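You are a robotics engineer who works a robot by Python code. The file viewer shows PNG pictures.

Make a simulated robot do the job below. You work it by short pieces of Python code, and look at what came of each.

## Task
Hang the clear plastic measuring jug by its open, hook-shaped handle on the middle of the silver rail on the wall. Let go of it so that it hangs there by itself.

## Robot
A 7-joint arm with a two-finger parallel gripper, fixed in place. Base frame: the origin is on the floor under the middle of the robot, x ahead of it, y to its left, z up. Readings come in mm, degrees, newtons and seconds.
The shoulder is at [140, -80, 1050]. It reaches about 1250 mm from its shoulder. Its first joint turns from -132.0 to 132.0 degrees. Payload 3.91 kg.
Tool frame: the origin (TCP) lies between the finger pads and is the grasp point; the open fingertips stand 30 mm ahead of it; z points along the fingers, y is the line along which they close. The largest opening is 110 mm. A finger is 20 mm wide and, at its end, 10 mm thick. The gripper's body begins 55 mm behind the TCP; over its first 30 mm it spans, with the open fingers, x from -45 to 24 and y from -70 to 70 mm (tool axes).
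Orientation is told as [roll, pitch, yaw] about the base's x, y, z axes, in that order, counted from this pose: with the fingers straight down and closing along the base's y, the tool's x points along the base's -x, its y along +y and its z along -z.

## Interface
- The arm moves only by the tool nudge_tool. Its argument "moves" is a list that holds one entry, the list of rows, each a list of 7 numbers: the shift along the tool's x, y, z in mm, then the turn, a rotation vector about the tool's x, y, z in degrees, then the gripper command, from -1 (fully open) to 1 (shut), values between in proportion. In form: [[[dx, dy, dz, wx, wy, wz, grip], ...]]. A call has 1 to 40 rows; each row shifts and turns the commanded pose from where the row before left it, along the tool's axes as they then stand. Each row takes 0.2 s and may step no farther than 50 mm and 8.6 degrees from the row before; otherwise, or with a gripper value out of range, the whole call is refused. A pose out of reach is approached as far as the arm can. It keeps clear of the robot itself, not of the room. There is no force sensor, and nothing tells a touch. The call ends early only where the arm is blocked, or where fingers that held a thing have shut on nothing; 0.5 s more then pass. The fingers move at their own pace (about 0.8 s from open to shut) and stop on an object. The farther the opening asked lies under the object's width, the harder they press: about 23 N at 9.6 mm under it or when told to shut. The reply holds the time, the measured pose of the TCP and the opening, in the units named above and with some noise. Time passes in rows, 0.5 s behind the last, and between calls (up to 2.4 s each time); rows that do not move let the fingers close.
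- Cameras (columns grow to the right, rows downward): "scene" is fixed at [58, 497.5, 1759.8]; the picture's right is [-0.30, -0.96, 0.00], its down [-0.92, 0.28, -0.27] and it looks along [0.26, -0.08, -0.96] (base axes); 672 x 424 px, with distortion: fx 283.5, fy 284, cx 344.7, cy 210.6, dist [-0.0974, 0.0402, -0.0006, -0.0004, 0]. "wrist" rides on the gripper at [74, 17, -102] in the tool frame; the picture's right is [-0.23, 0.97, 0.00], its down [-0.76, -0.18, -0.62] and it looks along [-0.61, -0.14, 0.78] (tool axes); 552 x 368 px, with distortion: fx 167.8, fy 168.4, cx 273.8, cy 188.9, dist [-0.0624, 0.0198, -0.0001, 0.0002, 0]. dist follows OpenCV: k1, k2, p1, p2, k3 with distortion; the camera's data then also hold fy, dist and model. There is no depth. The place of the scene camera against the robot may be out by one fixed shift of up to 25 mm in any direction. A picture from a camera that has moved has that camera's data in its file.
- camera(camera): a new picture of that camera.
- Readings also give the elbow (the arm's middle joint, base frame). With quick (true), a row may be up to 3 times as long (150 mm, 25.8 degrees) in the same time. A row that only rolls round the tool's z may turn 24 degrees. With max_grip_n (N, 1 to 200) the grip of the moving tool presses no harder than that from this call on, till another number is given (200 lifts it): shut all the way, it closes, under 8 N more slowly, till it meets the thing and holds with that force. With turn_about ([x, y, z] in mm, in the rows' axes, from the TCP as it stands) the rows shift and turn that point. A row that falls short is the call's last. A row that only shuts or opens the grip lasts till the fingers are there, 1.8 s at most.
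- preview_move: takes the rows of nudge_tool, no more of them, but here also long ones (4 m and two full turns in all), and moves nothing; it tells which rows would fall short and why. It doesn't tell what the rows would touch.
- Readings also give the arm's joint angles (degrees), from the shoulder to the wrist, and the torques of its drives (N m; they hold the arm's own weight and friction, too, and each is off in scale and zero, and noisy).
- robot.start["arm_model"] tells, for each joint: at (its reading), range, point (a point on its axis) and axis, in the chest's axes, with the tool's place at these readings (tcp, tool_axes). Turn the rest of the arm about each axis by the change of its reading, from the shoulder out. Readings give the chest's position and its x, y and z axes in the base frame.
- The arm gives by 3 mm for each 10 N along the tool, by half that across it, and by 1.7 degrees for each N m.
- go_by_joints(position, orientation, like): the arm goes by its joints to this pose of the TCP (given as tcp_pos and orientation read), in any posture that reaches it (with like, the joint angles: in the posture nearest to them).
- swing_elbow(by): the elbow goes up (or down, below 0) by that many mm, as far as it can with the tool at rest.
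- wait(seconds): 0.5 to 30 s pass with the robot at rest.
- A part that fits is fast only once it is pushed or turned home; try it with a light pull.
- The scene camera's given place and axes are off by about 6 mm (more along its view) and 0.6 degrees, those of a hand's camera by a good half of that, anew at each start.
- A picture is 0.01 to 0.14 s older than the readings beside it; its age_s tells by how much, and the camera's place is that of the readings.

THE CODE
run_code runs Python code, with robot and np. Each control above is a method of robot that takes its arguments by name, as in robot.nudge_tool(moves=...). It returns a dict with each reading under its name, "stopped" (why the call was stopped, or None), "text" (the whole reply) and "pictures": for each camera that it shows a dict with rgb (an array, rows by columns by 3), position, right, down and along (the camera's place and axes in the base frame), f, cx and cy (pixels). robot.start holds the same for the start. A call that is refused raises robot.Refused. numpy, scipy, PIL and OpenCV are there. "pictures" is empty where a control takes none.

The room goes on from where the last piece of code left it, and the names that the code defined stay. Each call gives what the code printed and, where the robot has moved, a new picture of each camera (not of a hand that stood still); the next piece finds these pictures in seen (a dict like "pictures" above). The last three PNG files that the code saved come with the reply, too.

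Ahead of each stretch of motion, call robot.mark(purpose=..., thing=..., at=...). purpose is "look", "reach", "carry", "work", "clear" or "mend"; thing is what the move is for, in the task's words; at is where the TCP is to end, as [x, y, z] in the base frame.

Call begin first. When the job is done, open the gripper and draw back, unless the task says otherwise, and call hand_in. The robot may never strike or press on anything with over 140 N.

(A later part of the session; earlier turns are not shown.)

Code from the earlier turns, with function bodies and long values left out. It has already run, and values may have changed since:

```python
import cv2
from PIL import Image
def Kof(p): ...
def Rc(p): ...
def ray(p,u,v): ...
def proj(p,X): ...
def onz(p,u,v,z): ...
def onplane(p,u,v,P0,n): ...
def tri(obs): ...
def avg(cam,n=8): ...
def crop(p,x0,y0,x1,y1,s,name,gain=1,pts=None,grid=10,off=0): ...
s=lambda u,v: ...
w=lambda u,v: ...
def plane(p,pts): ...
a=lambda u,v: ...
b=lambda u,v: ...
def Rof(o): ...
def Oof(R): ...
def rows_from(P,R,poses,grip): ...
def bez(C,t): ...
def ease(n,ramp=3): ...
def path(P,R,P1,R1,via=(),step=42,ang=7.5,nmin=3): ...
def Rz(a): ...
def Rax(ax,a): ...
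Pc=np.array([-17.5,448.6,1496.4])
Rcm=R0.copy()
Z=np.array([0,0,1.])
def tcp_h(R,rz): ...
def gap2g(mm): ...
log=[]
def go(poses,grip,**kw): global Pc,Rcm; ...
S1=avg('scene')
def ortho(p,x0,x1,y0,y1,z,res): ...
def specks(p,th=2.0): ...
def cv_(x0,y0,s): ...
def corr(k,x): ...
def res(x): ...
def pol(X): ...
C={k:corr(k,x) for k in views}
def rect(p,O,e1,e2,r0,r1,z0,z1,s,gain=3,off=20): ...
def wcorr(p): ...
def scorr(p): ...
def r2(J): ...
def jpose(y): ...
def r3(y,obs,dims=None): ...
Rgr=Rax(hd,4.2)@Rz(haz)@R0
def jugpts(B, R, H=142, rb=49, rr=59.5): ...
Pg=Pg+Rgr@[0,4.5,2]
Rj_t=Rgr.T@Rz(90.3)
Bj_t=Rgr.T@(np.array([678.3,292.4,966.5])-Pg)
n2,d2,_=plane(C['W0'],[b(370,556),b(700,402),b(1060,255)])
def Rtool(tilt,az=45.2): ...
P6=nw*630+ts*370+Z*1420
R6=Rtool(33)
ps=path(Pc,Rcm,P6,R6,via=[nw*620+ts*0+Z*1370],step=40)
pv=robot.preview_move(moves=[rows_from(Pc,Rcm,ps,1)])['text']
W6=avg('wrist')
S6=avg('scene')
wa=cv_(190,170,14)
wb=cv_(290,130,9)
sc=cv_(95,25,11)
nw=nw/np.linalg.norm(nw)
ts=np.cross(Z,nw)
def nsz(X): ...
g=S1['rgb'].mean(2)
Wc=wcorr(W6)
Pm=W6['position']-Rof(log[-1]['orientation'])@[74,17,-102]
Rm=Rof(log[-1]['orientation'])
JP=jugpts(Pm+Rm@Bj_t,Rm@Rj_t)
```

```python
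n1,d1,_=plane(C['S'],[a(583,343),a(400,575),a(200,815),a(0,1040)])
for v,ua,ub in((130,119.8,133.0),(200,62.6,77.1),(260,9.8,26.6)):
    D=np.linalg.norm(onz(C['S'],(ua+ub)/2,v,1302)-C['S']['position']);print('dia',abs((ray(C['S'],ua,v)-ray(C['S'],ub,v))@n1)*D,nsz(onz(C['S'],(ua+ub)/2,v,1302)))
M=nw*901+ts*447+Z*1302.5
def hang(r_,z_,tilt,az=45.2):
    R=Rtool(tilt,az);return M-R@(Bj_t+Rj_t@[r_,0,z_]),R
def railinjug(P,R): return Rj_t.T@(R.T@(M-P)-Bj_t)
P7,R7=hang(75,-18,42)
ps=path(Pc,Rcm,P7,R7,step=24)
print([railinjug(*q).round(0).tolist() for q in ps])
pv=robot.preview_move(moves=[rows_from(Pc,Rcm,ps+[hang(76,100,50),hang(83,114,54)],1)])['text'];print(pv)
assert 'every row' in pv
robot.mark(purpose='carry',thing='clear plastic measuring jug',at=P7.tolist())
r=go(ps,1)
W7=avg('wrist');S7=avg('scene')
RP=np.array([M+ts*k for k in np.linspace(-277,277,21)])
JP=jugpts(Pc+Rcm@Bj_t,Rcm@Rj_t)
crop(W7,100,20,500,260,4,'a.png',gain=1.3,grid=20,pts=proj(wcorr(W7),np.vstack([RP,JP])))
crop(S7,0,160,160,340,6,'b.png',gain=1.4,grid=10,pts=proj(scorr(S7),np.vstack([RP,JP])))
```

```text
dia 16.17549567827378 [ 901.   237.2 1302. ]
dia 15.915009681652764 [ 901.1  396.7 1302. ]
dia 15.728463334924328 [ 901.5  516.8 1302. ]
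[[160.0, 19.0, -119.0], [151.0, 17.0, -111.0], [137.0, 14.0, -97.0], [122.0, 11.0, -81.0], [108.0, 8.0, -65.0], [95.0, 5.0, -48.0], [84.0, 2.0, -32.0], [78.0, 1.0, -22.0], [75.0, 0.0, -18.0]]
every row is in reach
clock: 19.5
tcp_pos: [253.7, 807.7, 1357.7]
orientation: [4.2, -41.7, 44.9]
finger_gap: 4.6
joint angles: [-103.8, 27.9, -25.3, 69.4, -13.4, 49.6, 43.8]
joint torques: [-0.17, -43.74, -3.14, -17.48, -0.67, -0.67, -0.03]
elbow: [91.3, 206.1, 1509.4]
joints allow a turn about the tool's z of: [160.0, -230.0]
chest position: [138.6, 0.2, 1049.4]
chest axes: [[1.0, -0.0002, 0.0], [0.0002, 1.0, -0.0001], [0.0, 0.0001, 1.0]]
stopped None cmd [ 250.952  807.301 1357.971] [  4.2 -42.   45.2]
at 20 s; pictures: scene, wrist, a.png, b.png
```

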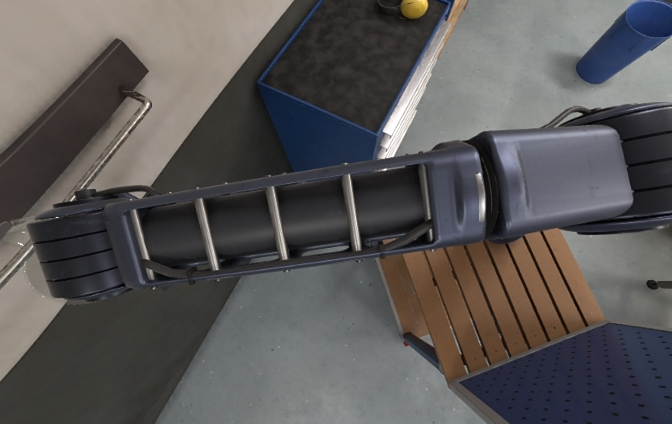

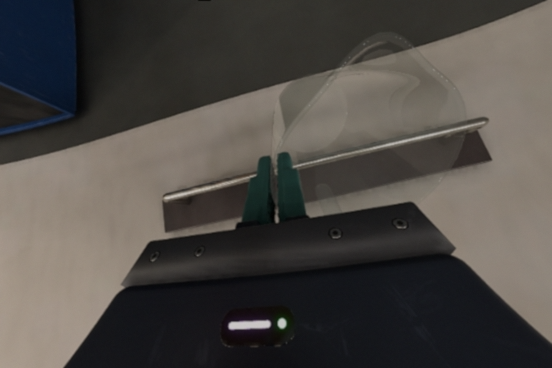

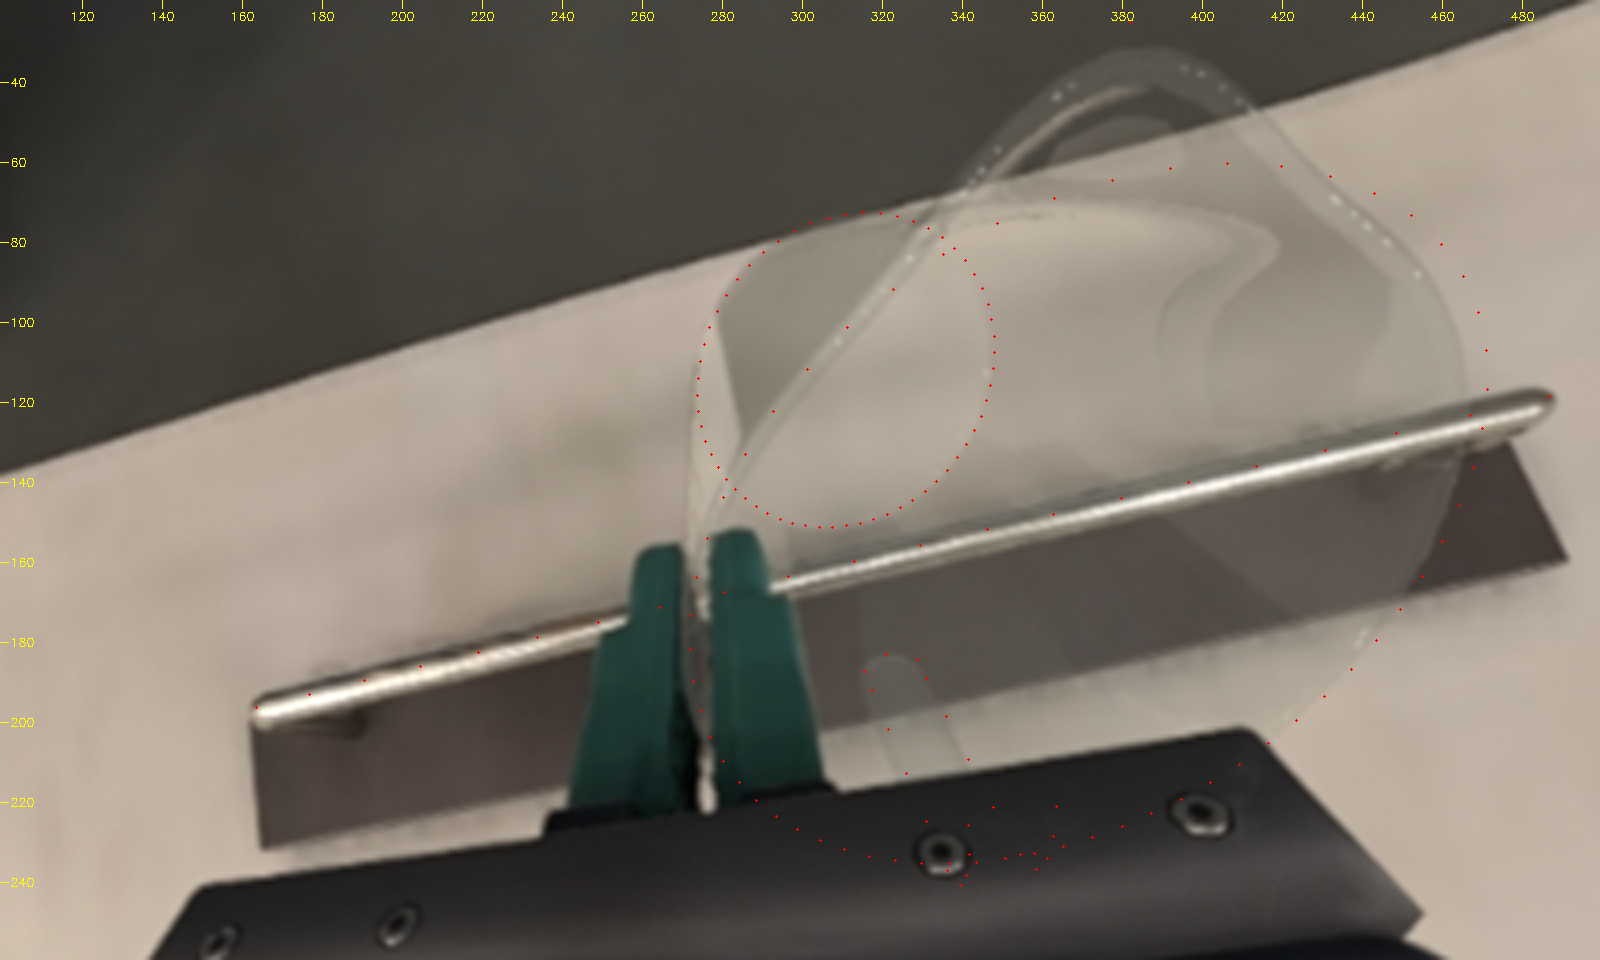

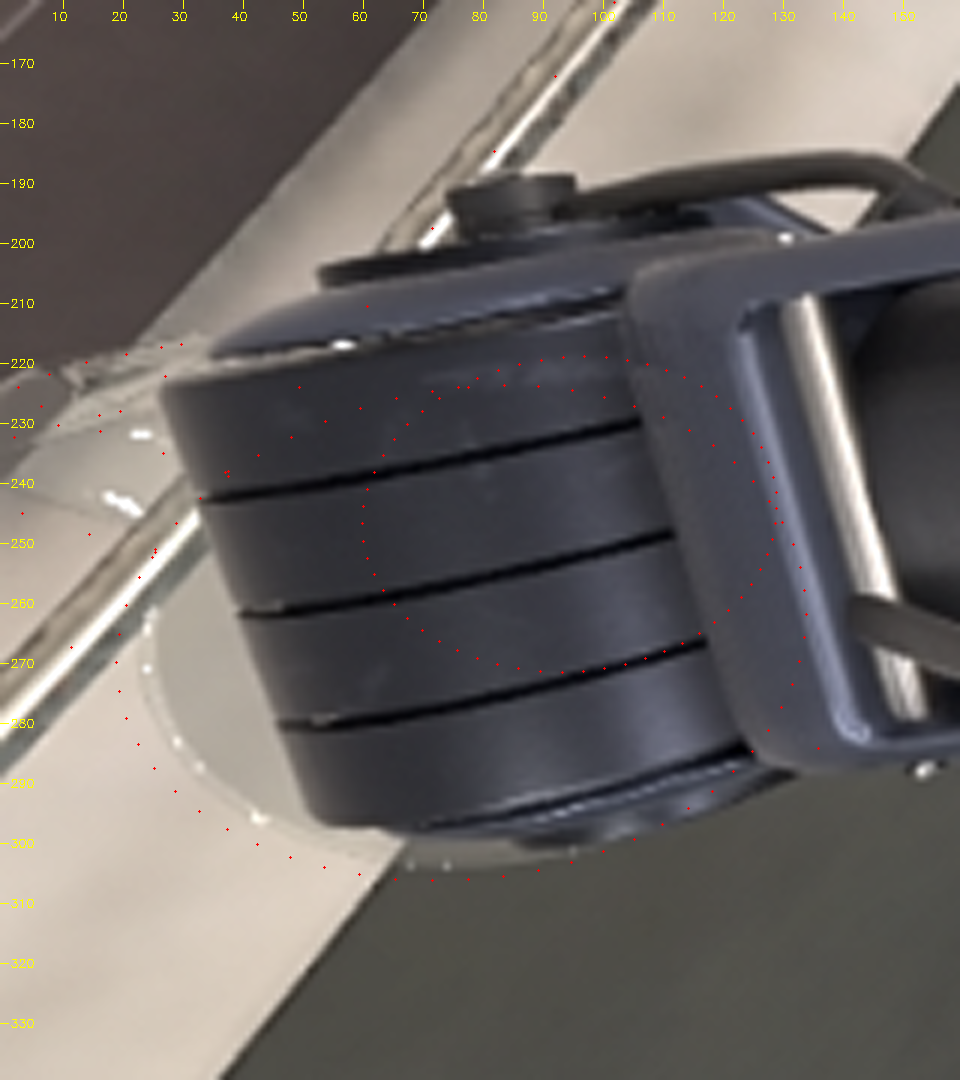

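```python
w7=cv_(100,20,4)
W7c=wcorr(W7);W6c=wcorr(W6)
print('cam vs cmd',nsz(W7['position']-(Pc+Rcm@[74,17,-102])))
for q in[(264,710),(500,648),(900,553),(1200,480),(1538,404)]: print(nsz(onplane(W7c,*w7(*q),C['S']['position'],n1)))
print('far end',nsz(tri([(W7c,*w7(1538,404)),(W6c,*wb(1212,136))])[0]),'near end',nsz(tri([(W7c,*w7(266,710)),(W6c,*wa(277,362))])[0]))
print('board',nsz(tri([(W7c,*w7(1569,559)),(W6c,*wb(1377,374))])[0]),nsz(tri([(W7c,*w7(261,848)),(W6c,*wa(163,770))])[0]))
M=nw*900.5+ts*447+Z*1305
n=16;e=ease(n);r0=railinjug(Pc,Rcm);print(r0)
ps=[]
for k in e:
    z_=r0[2]+k*(102-r0[2]);ps.append(hang(np.interp(z_,[r0[2],10,70,102],[r0[0],72.5,74.5,76]),z_,42+9*k))
robot.mark(purpose='carry',thing='clear plastic measuring jug',at=ps[-1][0].tolist())
r=go(ps,1)
W8=avg('wrist');S8=avg('scene')
RP=np.array([M-Z*1.5+ts*k for k in np.linspace(-277,277,21)])
JP=jugpts(Pc+Rcm@Bj_t,Rcm@Rj_t)
crop(W8,0,0,552,368,3,'a.png',gain=1.3,grid=20,pts=proj(wcorr(W8),np.vstack([RP,JP])))
crop(S8,0,180,140,320,7,'b.png',gain=1.4,grid=10,pts=proj(scorr(S8),np.vstack([RP,JP])))
```

```text
cam vs cmd [1.3 0.2 0.6]
[ 898.3  176.1 1305.7]
[ 900.7  291.3 1303.3]
[ 899.2  465.5 1304.4]
[ 900.6  590.  1302.9]
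[ 897.2  714.7 1305.8]
far end [ 897.3  715.5 1305.3] near end [ 904.9  171.2 1303.3]
board [ 976.1  791.2 1359.8] [ 971.6  104.6 1360.3]
[ 76.301  -0.001 -15.808]
clock: 23.1
tcp_pos: [313.8, 867.5, 1259.0]
orientation: [4.1, -51.0, 45.2]
finger_gap: 4.6
joint angles: [-102.2, 35.8, -28.9, 72.1, -18.1, 32.5, 49.1]
joint torques: [0.57, -48.0, -5.28, -17.82, -0.63, -0.69, 0.03]
elbow: [86.2, 265.9, 1467.7]
joints allow a turn about the tool's z of: [170.0, -240.0]
chest position: [138.6, 0.2, 1049.4]
chest axes: [[1.0, -0.0002, 0.0], [0.0002, 1.0, -0.0001], [0.0, 0.0001, 1.0]]
stopped None cmd [ 311.06   867.828 1259.971] [  4.2 -51.   45.2]
at 23 s; pictures: scene, wrist, a.png, b.png
```

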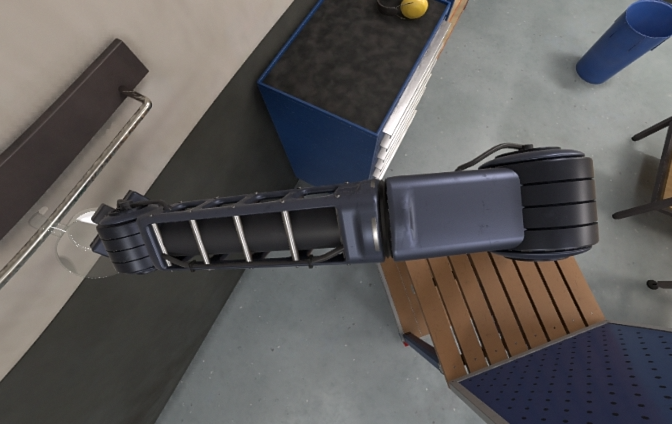

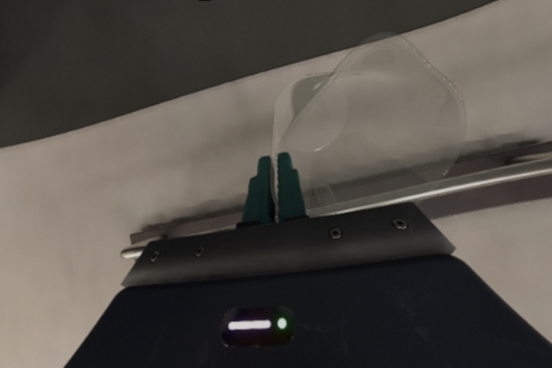

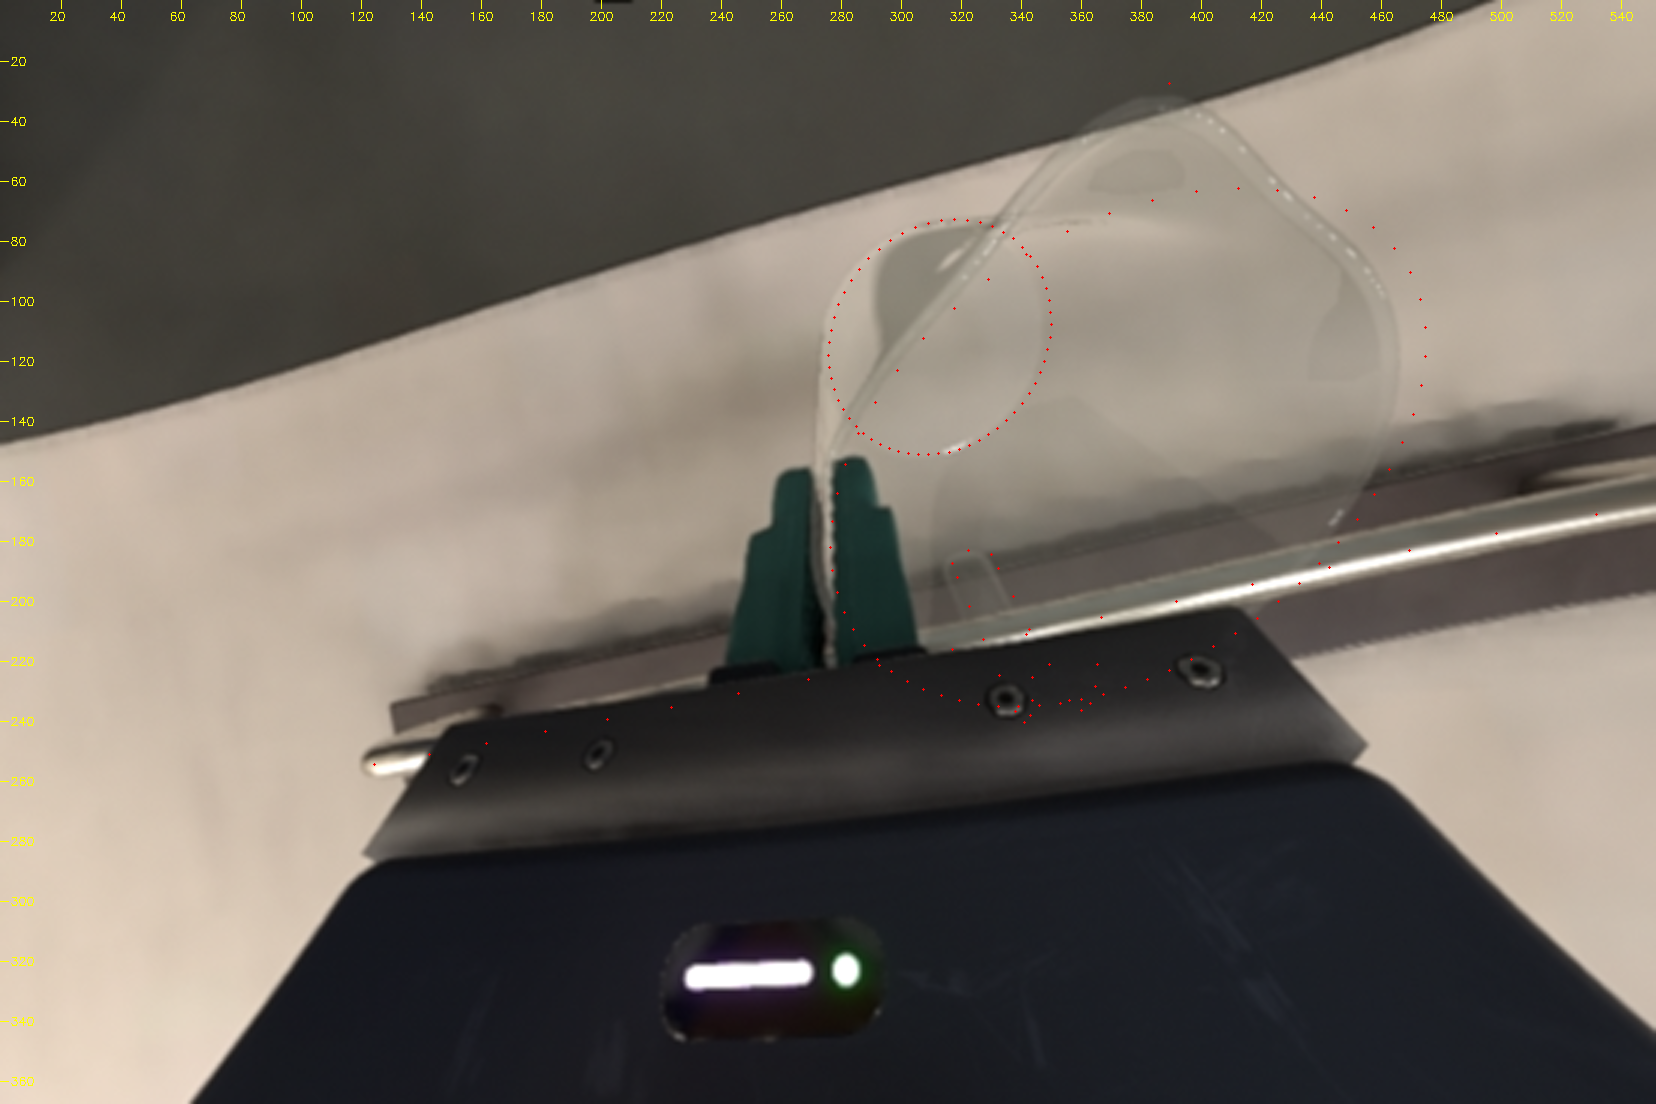

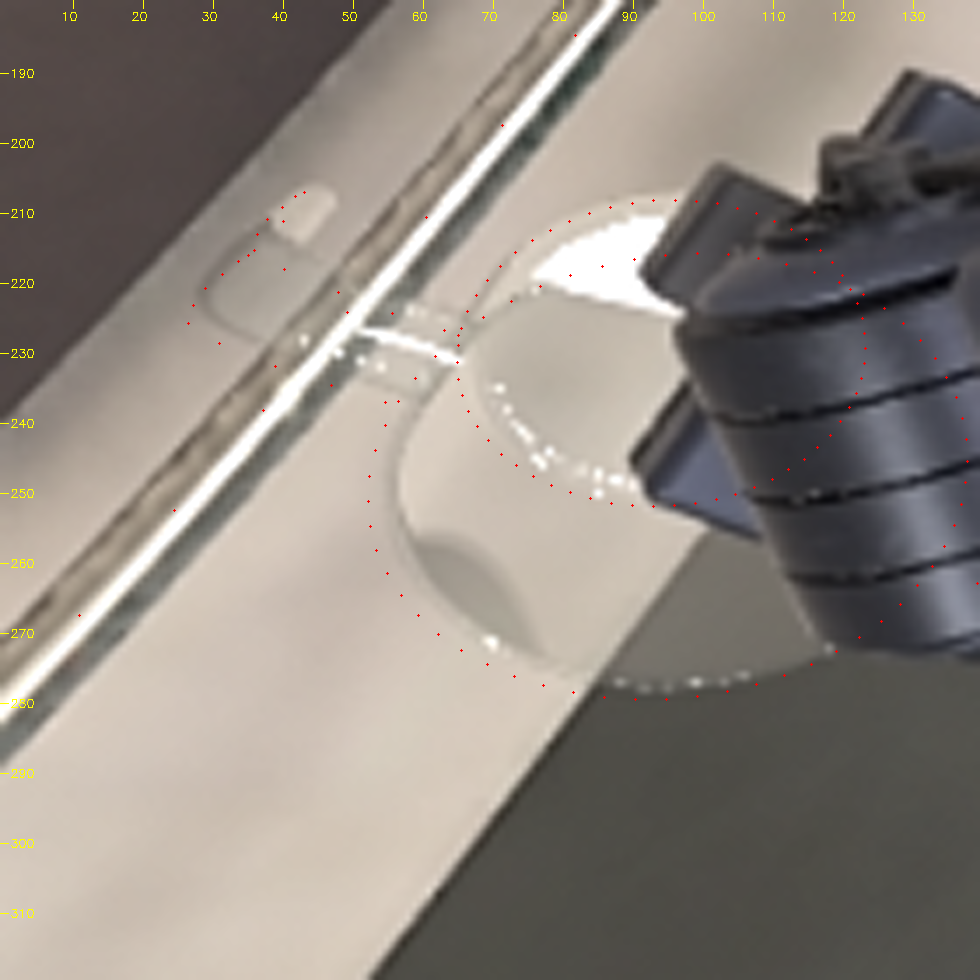

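```python
P9,R9=hang(81,113,53)
robot.mark(purpose='carry',thing='clear plastic measuring jug',at=P9.tolist())
r=go(path(Pc,Rcm,P9,R9,step=4),1)
W9=avg('wrist');S9=avg('scene')
crop(W8,220,20,490,240,4,'a.png',gain=1.8,off=30)
crop(W9,220,20,490,240,4,'b.png',gain=1.8,off=30)
crop(S9,10,185,130,285,9,'c.png',gain=1.6,off=30)
```

```text
clock: 24.9
tcp_pos: [319.2, 873.3, 1245.9]
orientation: [4.3, -52.9, 45.2]
finger_gap: 4.6
joint angles: [-103.8, 37.2, -32.0, 73.0, -17.9, 29.3, 50.2]
joint torques: [0.38, -47.98, -5.92, -17.32, -0.61, -0.62, 0.0]
elbow: [77.8, 271.7, 1455.6]
joints allow a turn about the tool's z of: [170.0, -250.0]
chest position: [138.6, 0.2, 1049.4]
chest axes: [[1.0, -0.0002, 0.0], [0.0002, 1.0, -0.0001], [0.0, 0.0001, 1.0]]
stopped None cmd [ 316.265  873.07  1247.132] [  4.2 -53.   45.2]
at 25 s; pictures: scene, wrist, a.png, b.png, c.png
```

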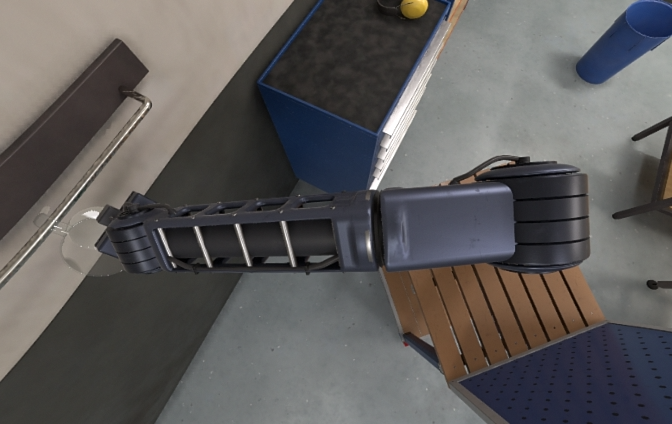

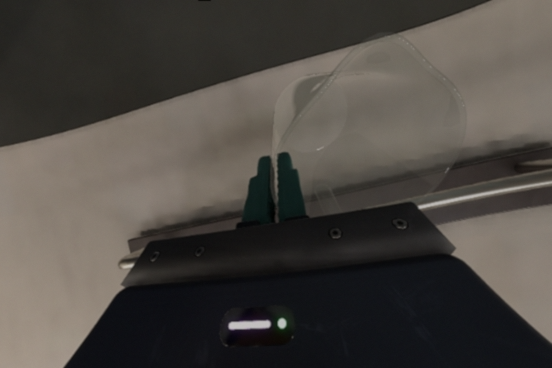

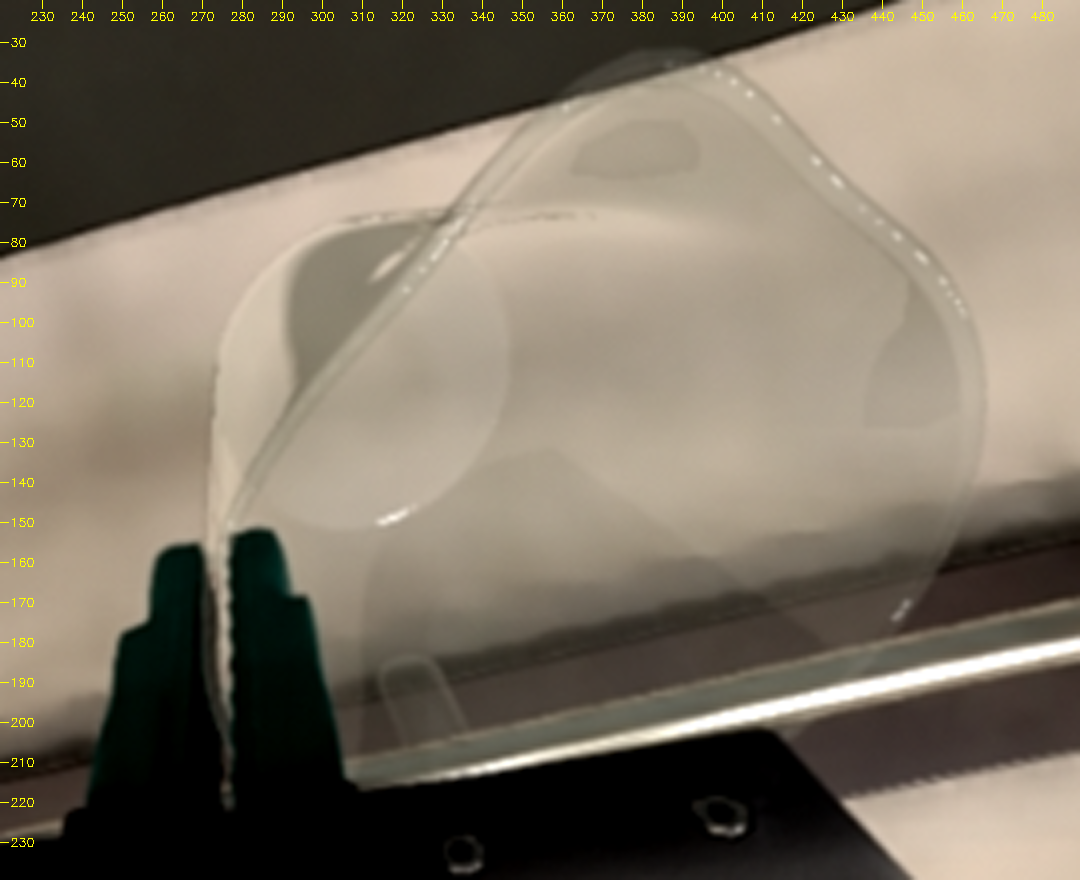

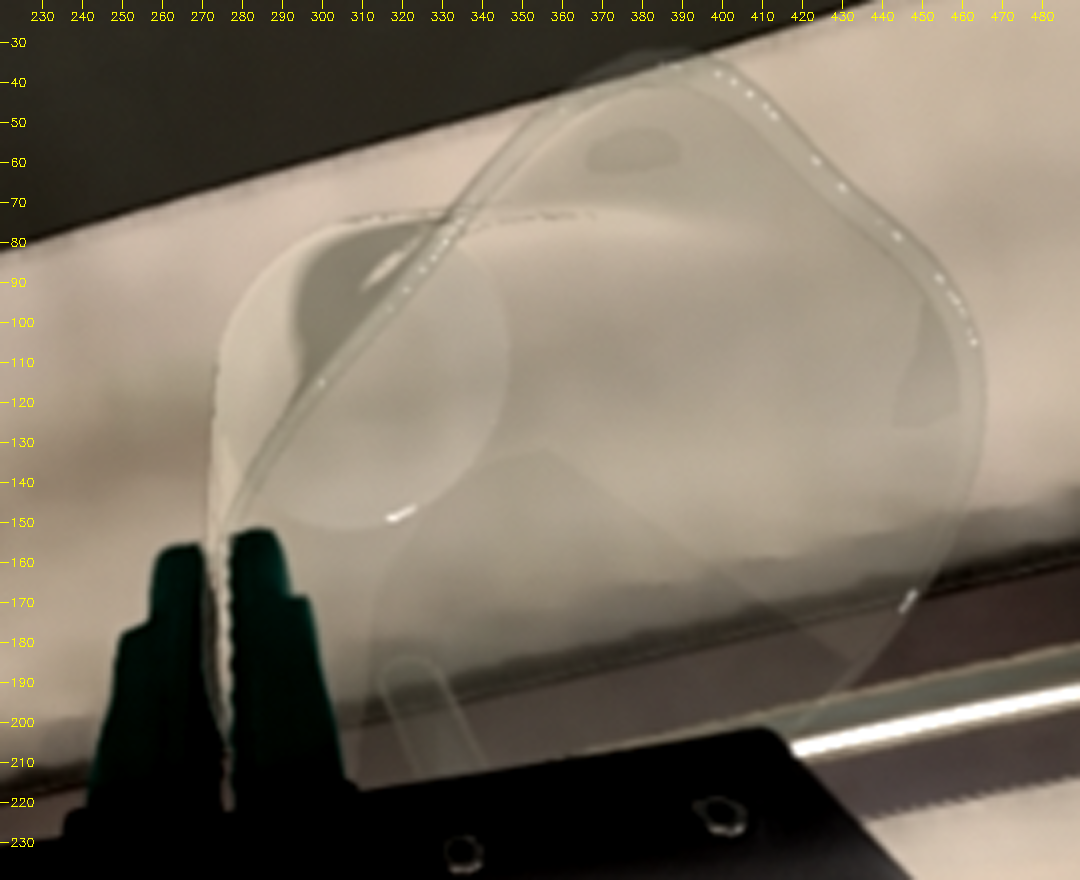

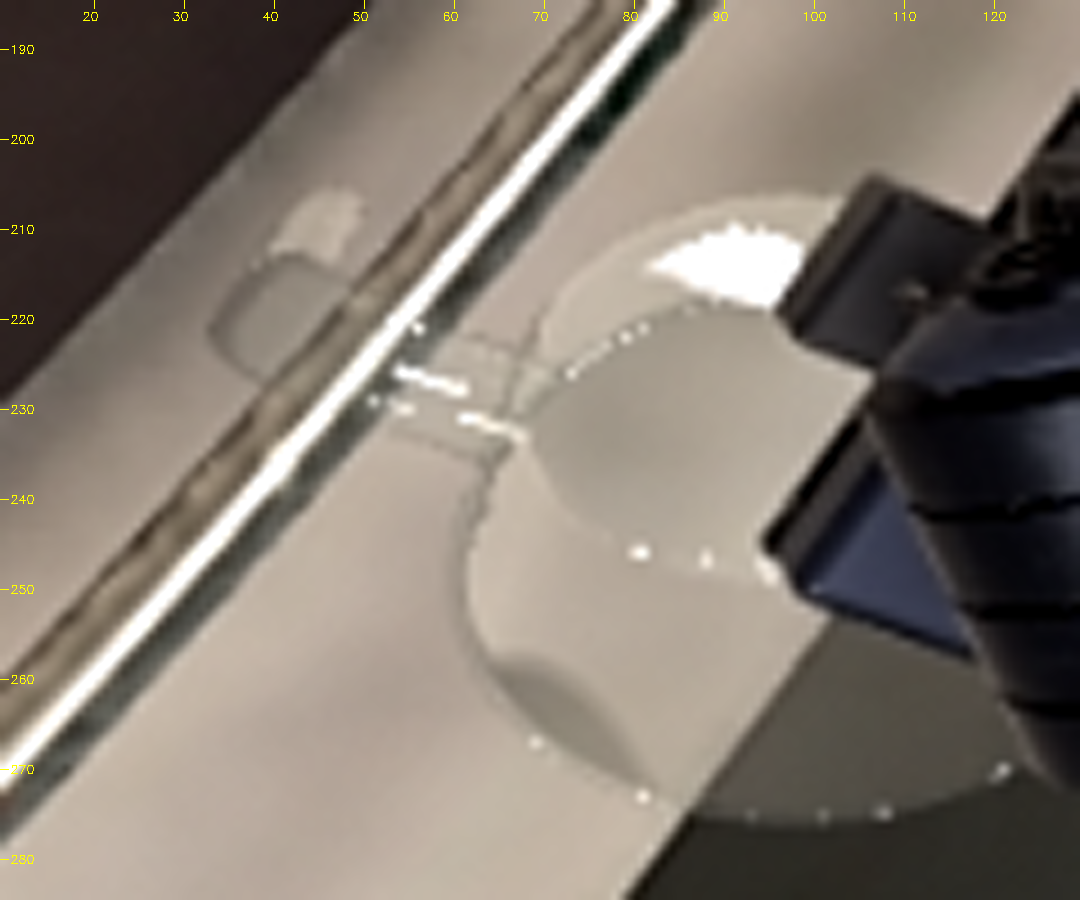

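```python
P10=Pc-Z*3
robot.mark(purpose='carry',thing='clear plastic measuring jug',at=P10.tolist())
r=go([(Pc-Z*1.5,Rcm),(P10,Rcm)],1)
robot.mark(purpose='clear',thing='clear plastic measuring jug',at=P10.tolist())
r=go([(P10,Rcm)]*4,[gap2g(g_) for g_ in(13,22,33,44)])
W10=robot.camera(camera='wrist')['pictures']['wrist'];S10=robot.camera(camera='scene')['pictures']['scene']
crop(W10,200,0,520,240,4,'a.png',gain=1.8,off=30)
crop(S10,10,185,130,285,9,'b.png',gain=1.6,off=30)
```

```text
clock: 25.6
tcp_pos: [319.2, 872.1, 1244.1]
orientation: [4.1, -53.0, 45.2]
finger_gap: 4.6
joint angles: [-103.9, 37.3, -32.1, 73.2, -18.0, 29.0, 50.4]
joint torques: [0.25, -48.26, -6.28, -17.25, -0.71, -0.76, 0.03]
elbow: [76.6, 271.1, 1455.4]
joints allow a turn about the tool's z of: [170.0, -250.0]
chest position: [138.6, 0.2, 1049.4]
chest axes: [[1.0, -0.0002, 0.0], [0.0002, 1.0, -0.0001], [0.0, 0.0001, 1.0]]
stopped None cmd [ 316.265  873.07  1244.132] [  4.2 -53.   45.2]
clock: 27.3
tcp_pos: [319.4, 872.2, 1244.6]
orientation: [4.0, -52.9, 45.3]
finger_gap: 43.8
joint angles: [-103.8, 37.3, -32.0, 73.1, -17.9, 29.1, 50.3]
joint torques: [0.31, -46.48, -5.19, -16.47, -0.51, -0.42, -0.08]
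elbow: [76.4, 271.7, 1455.4]
joints allow a turn about the tool's z of: [170.0, -250.0]
chest position: [138.6, 0.1, 1049.4]
chest axes: [[1.0, -0.0002, 0.0], [0.0002, 1.0, 0.0], [0.0, 0.0, 1.0]]
stopped None cmd [ 316.265  873.07  1244.132] [  4.2 -53.   45.2]
at 27 s; pictures: scene, wrist, a.png, b.png
```

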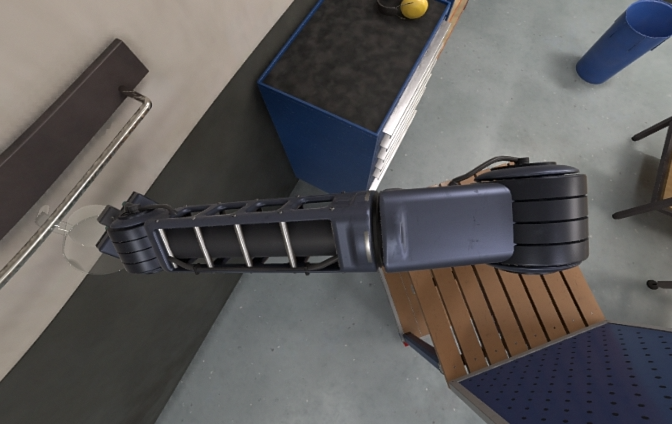

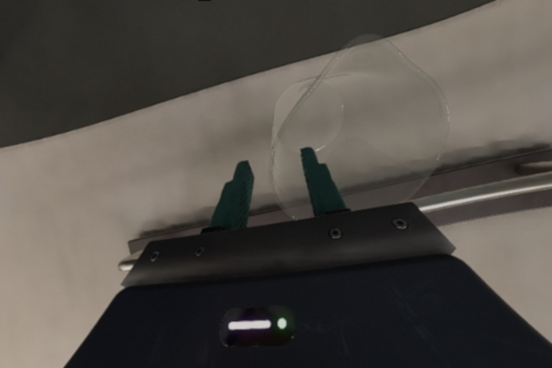

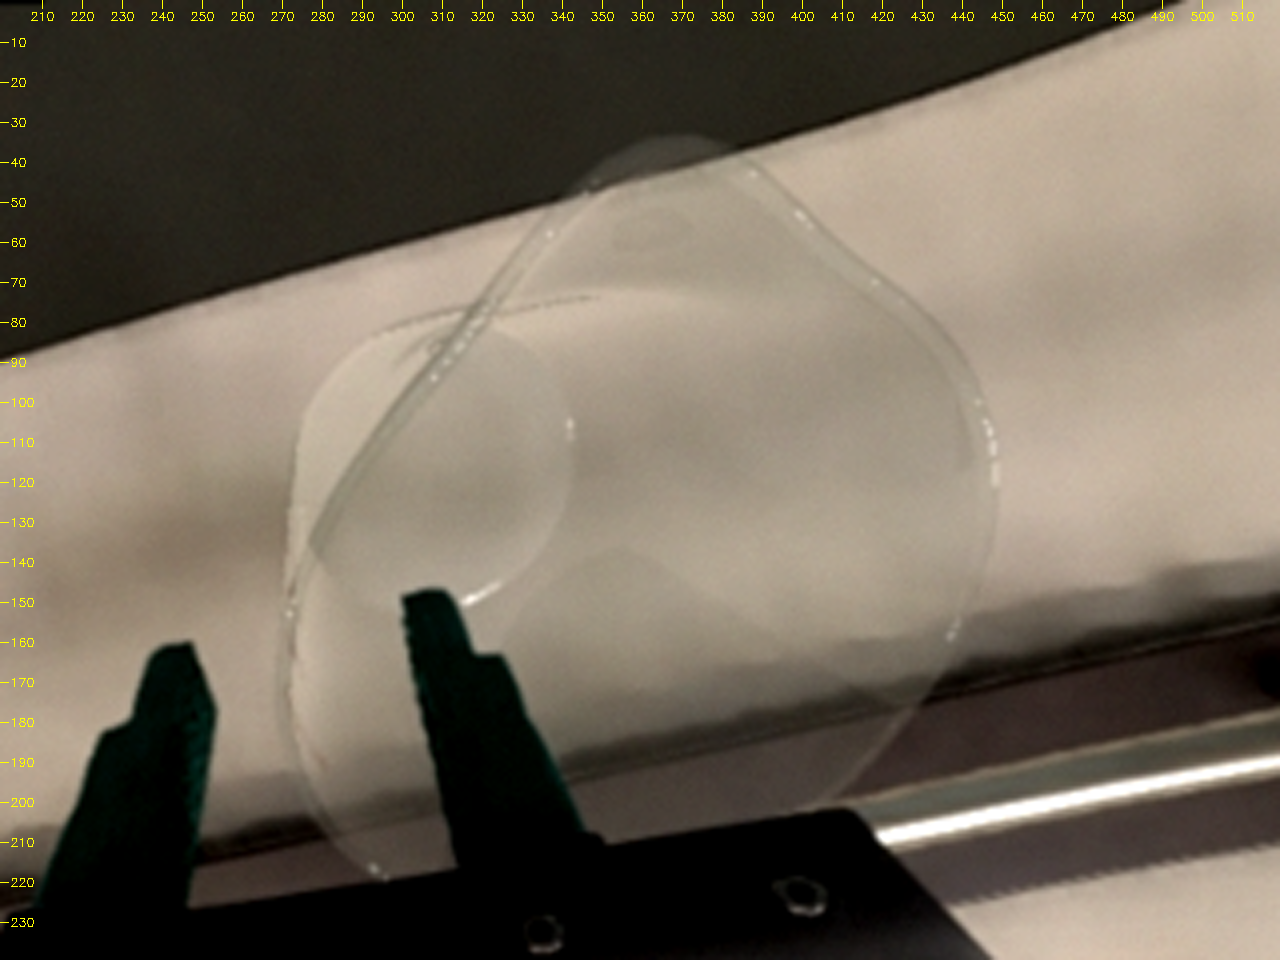

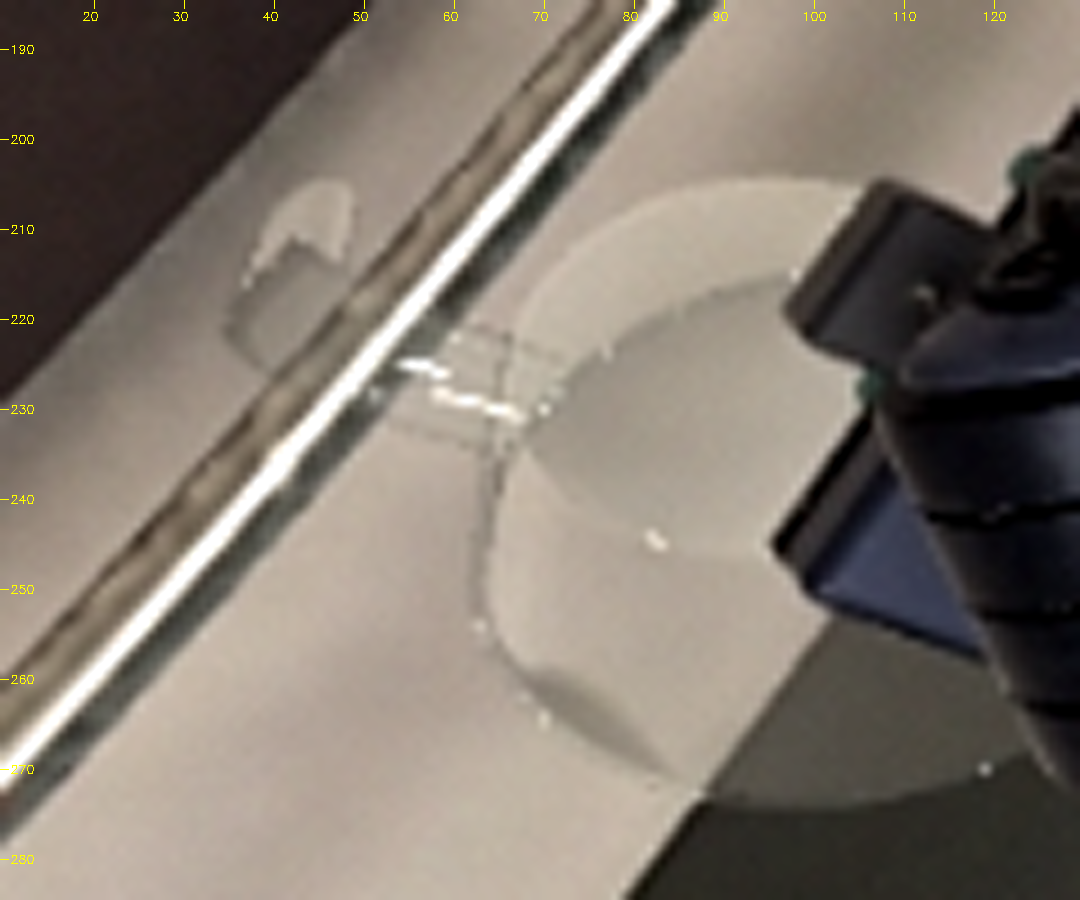

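```python
ds=np.cumsum([4,8,12,14,16,18,22,24,24,18,10,4])
ps=[(Pc-Rcm[:,2]*d,Rcm) for d in ds]
gs=[gap2g(44) if d<90 else -1 for d in ds]
robot.mark(purpose='clear',thing='clear plastic measuring jug',at=ps[-1][0].tolist())
r=go(ps,gs)
W11=avg('wrist',4);S11=avg('scene',4)
crop(W11,120,60,520,260,4,'a.png',gain=1.8,off=30,grid=20)
```

```text
clock: 30.1
tcp_pos: [229.8, 765.7, 1348.2]
orientation: [4.3, -53.2, 44.8]
finger_gap: 109.8
joint angles: [-114.7, 22.2, -32.3, 83.8, -31.9, 37.3, 60.8]
joint torques: [0.53, -36.65, -2.83, -17.57, -0.67, -0.17, 0.0]
elbow: [61.0, 146.5, 1537.0]
joints allow a turn about the tool's z of: [120.0, -250.0]
chest position: [138.6, 0.1, 1049.4]
chest axes: [[1.0, -0.0002, 0.0], [0.0002, 1.0, 0.0], [0.0, 0.0, 1.0]]
stopped None cmd [ 227.652  765.751 1348.566] [  4.2 -53.   45.2]
at 30 s; pictures: scene, wrist, a.png
```

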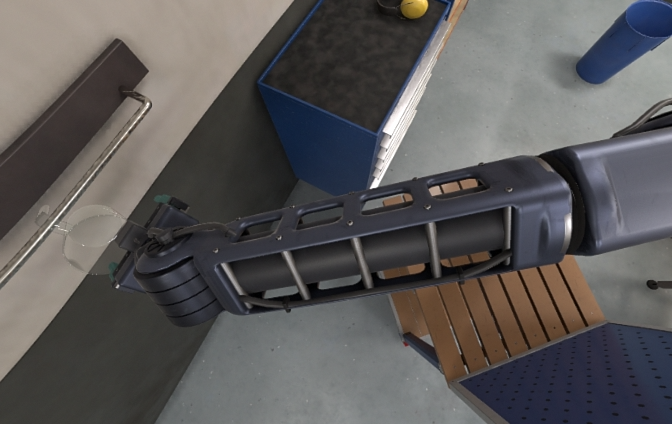

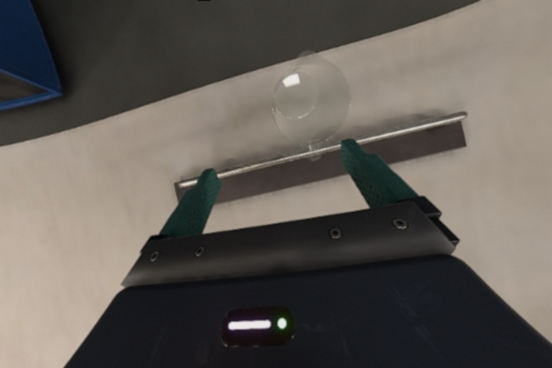

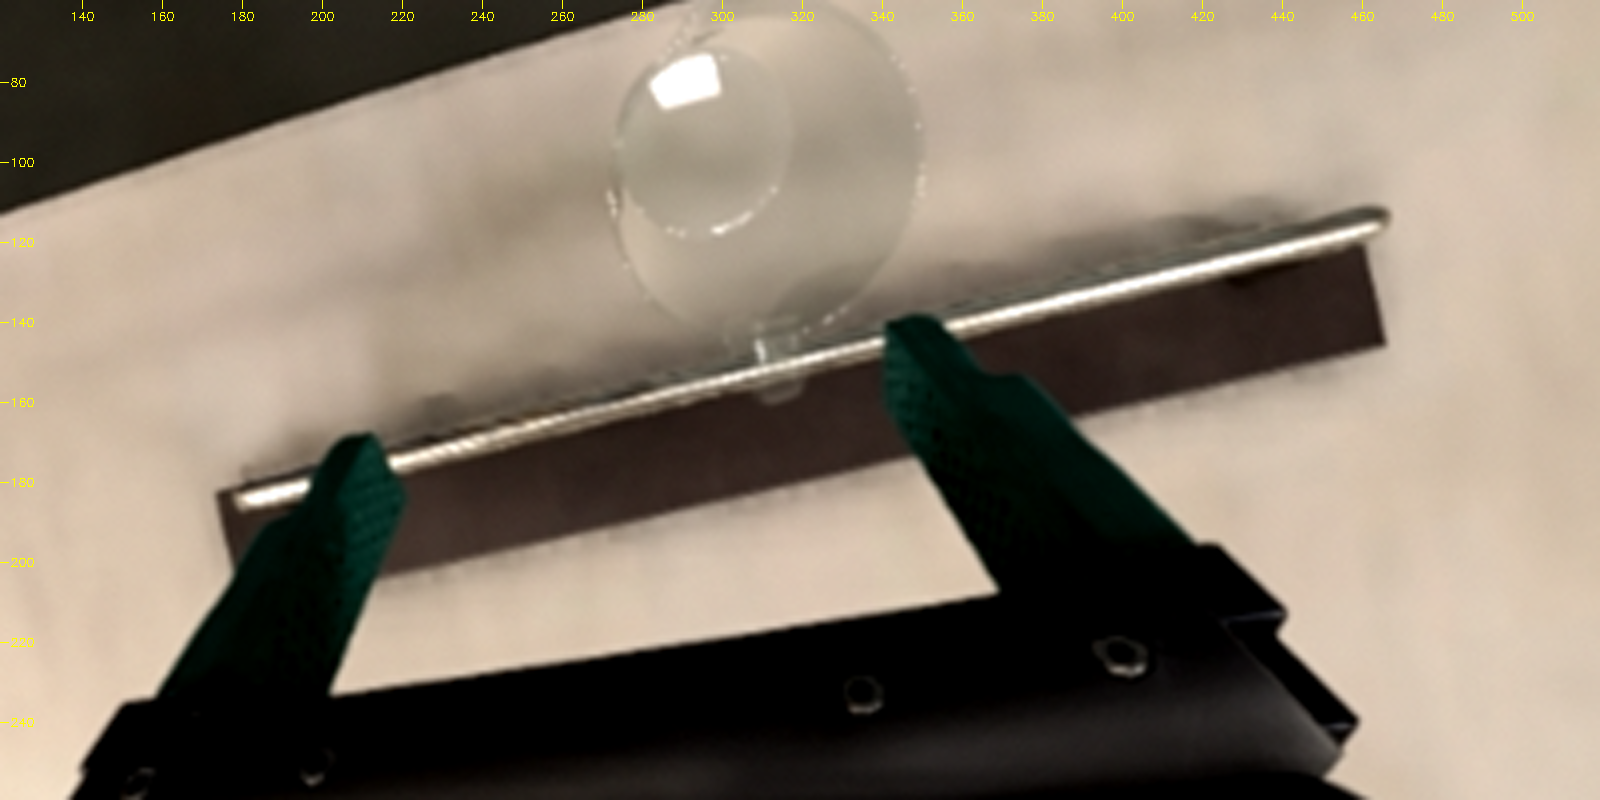

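```python
w11=cv_(120,60,4);Wc=wcorr(W11)
E=[nsz(onplane(Wc,*w11(*q),nw*901,nw)) for q in[(236,497),(1390,217),(779,368)]];print(E,'off middle',E[2][1]-(E[0][1]+E[1][1])/2)
ims=[W11['rgb'][40:175,255:370]]
for t_ in(1.3,1.7):
    robot.wait(seconds=t_);ims.append(avg('wrist',3)['rgb'][40:175,255:370])
Image.fromarray(cv2.resize(np.clip((np.hstack(ims)-30)*1.8,0,255).astype(np.uint8),None,fx=5,fy=5,interpolation=cv2.INTER_CUBIC)).save('a.png')
```

```text
[array([ 901. ,  165.6, 1302.5]), array([ 901. ,  725.1, 1302.8]), array([ 901. ,  445.8, 1305.3])] off middle 0.44999999999998863
at 33 s; pictures: scene, wrist, a.png
```

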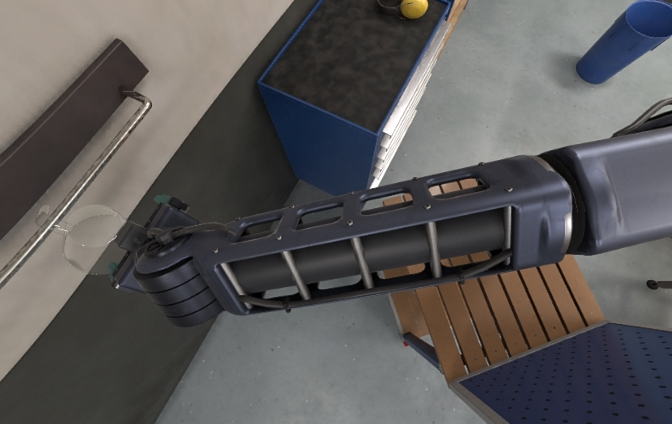

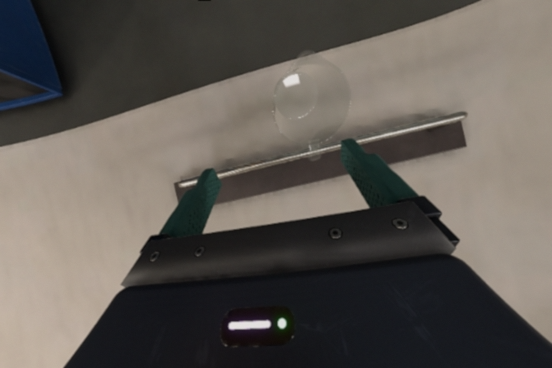

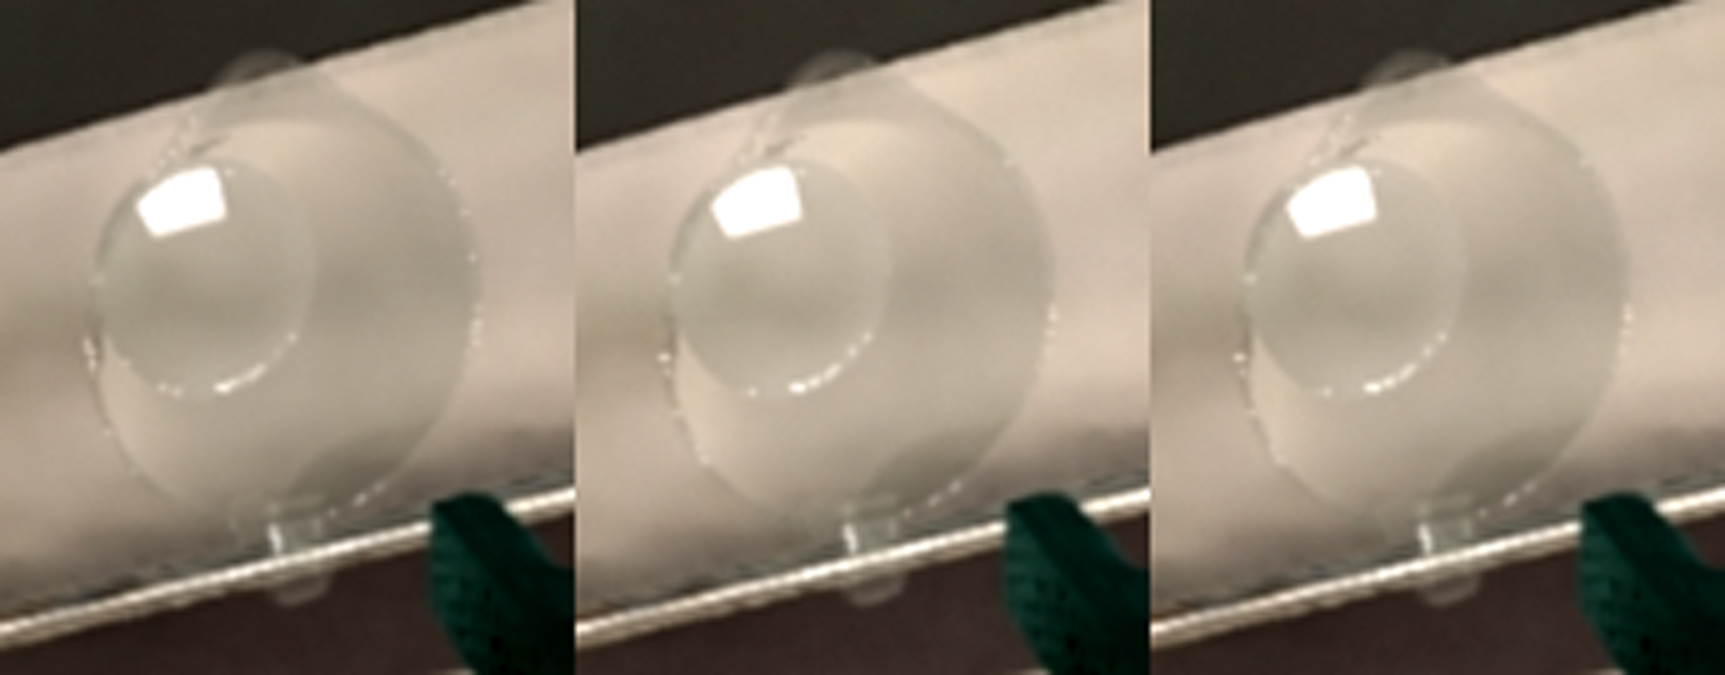

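Request:
hand_in()

```text
Handed in.
```

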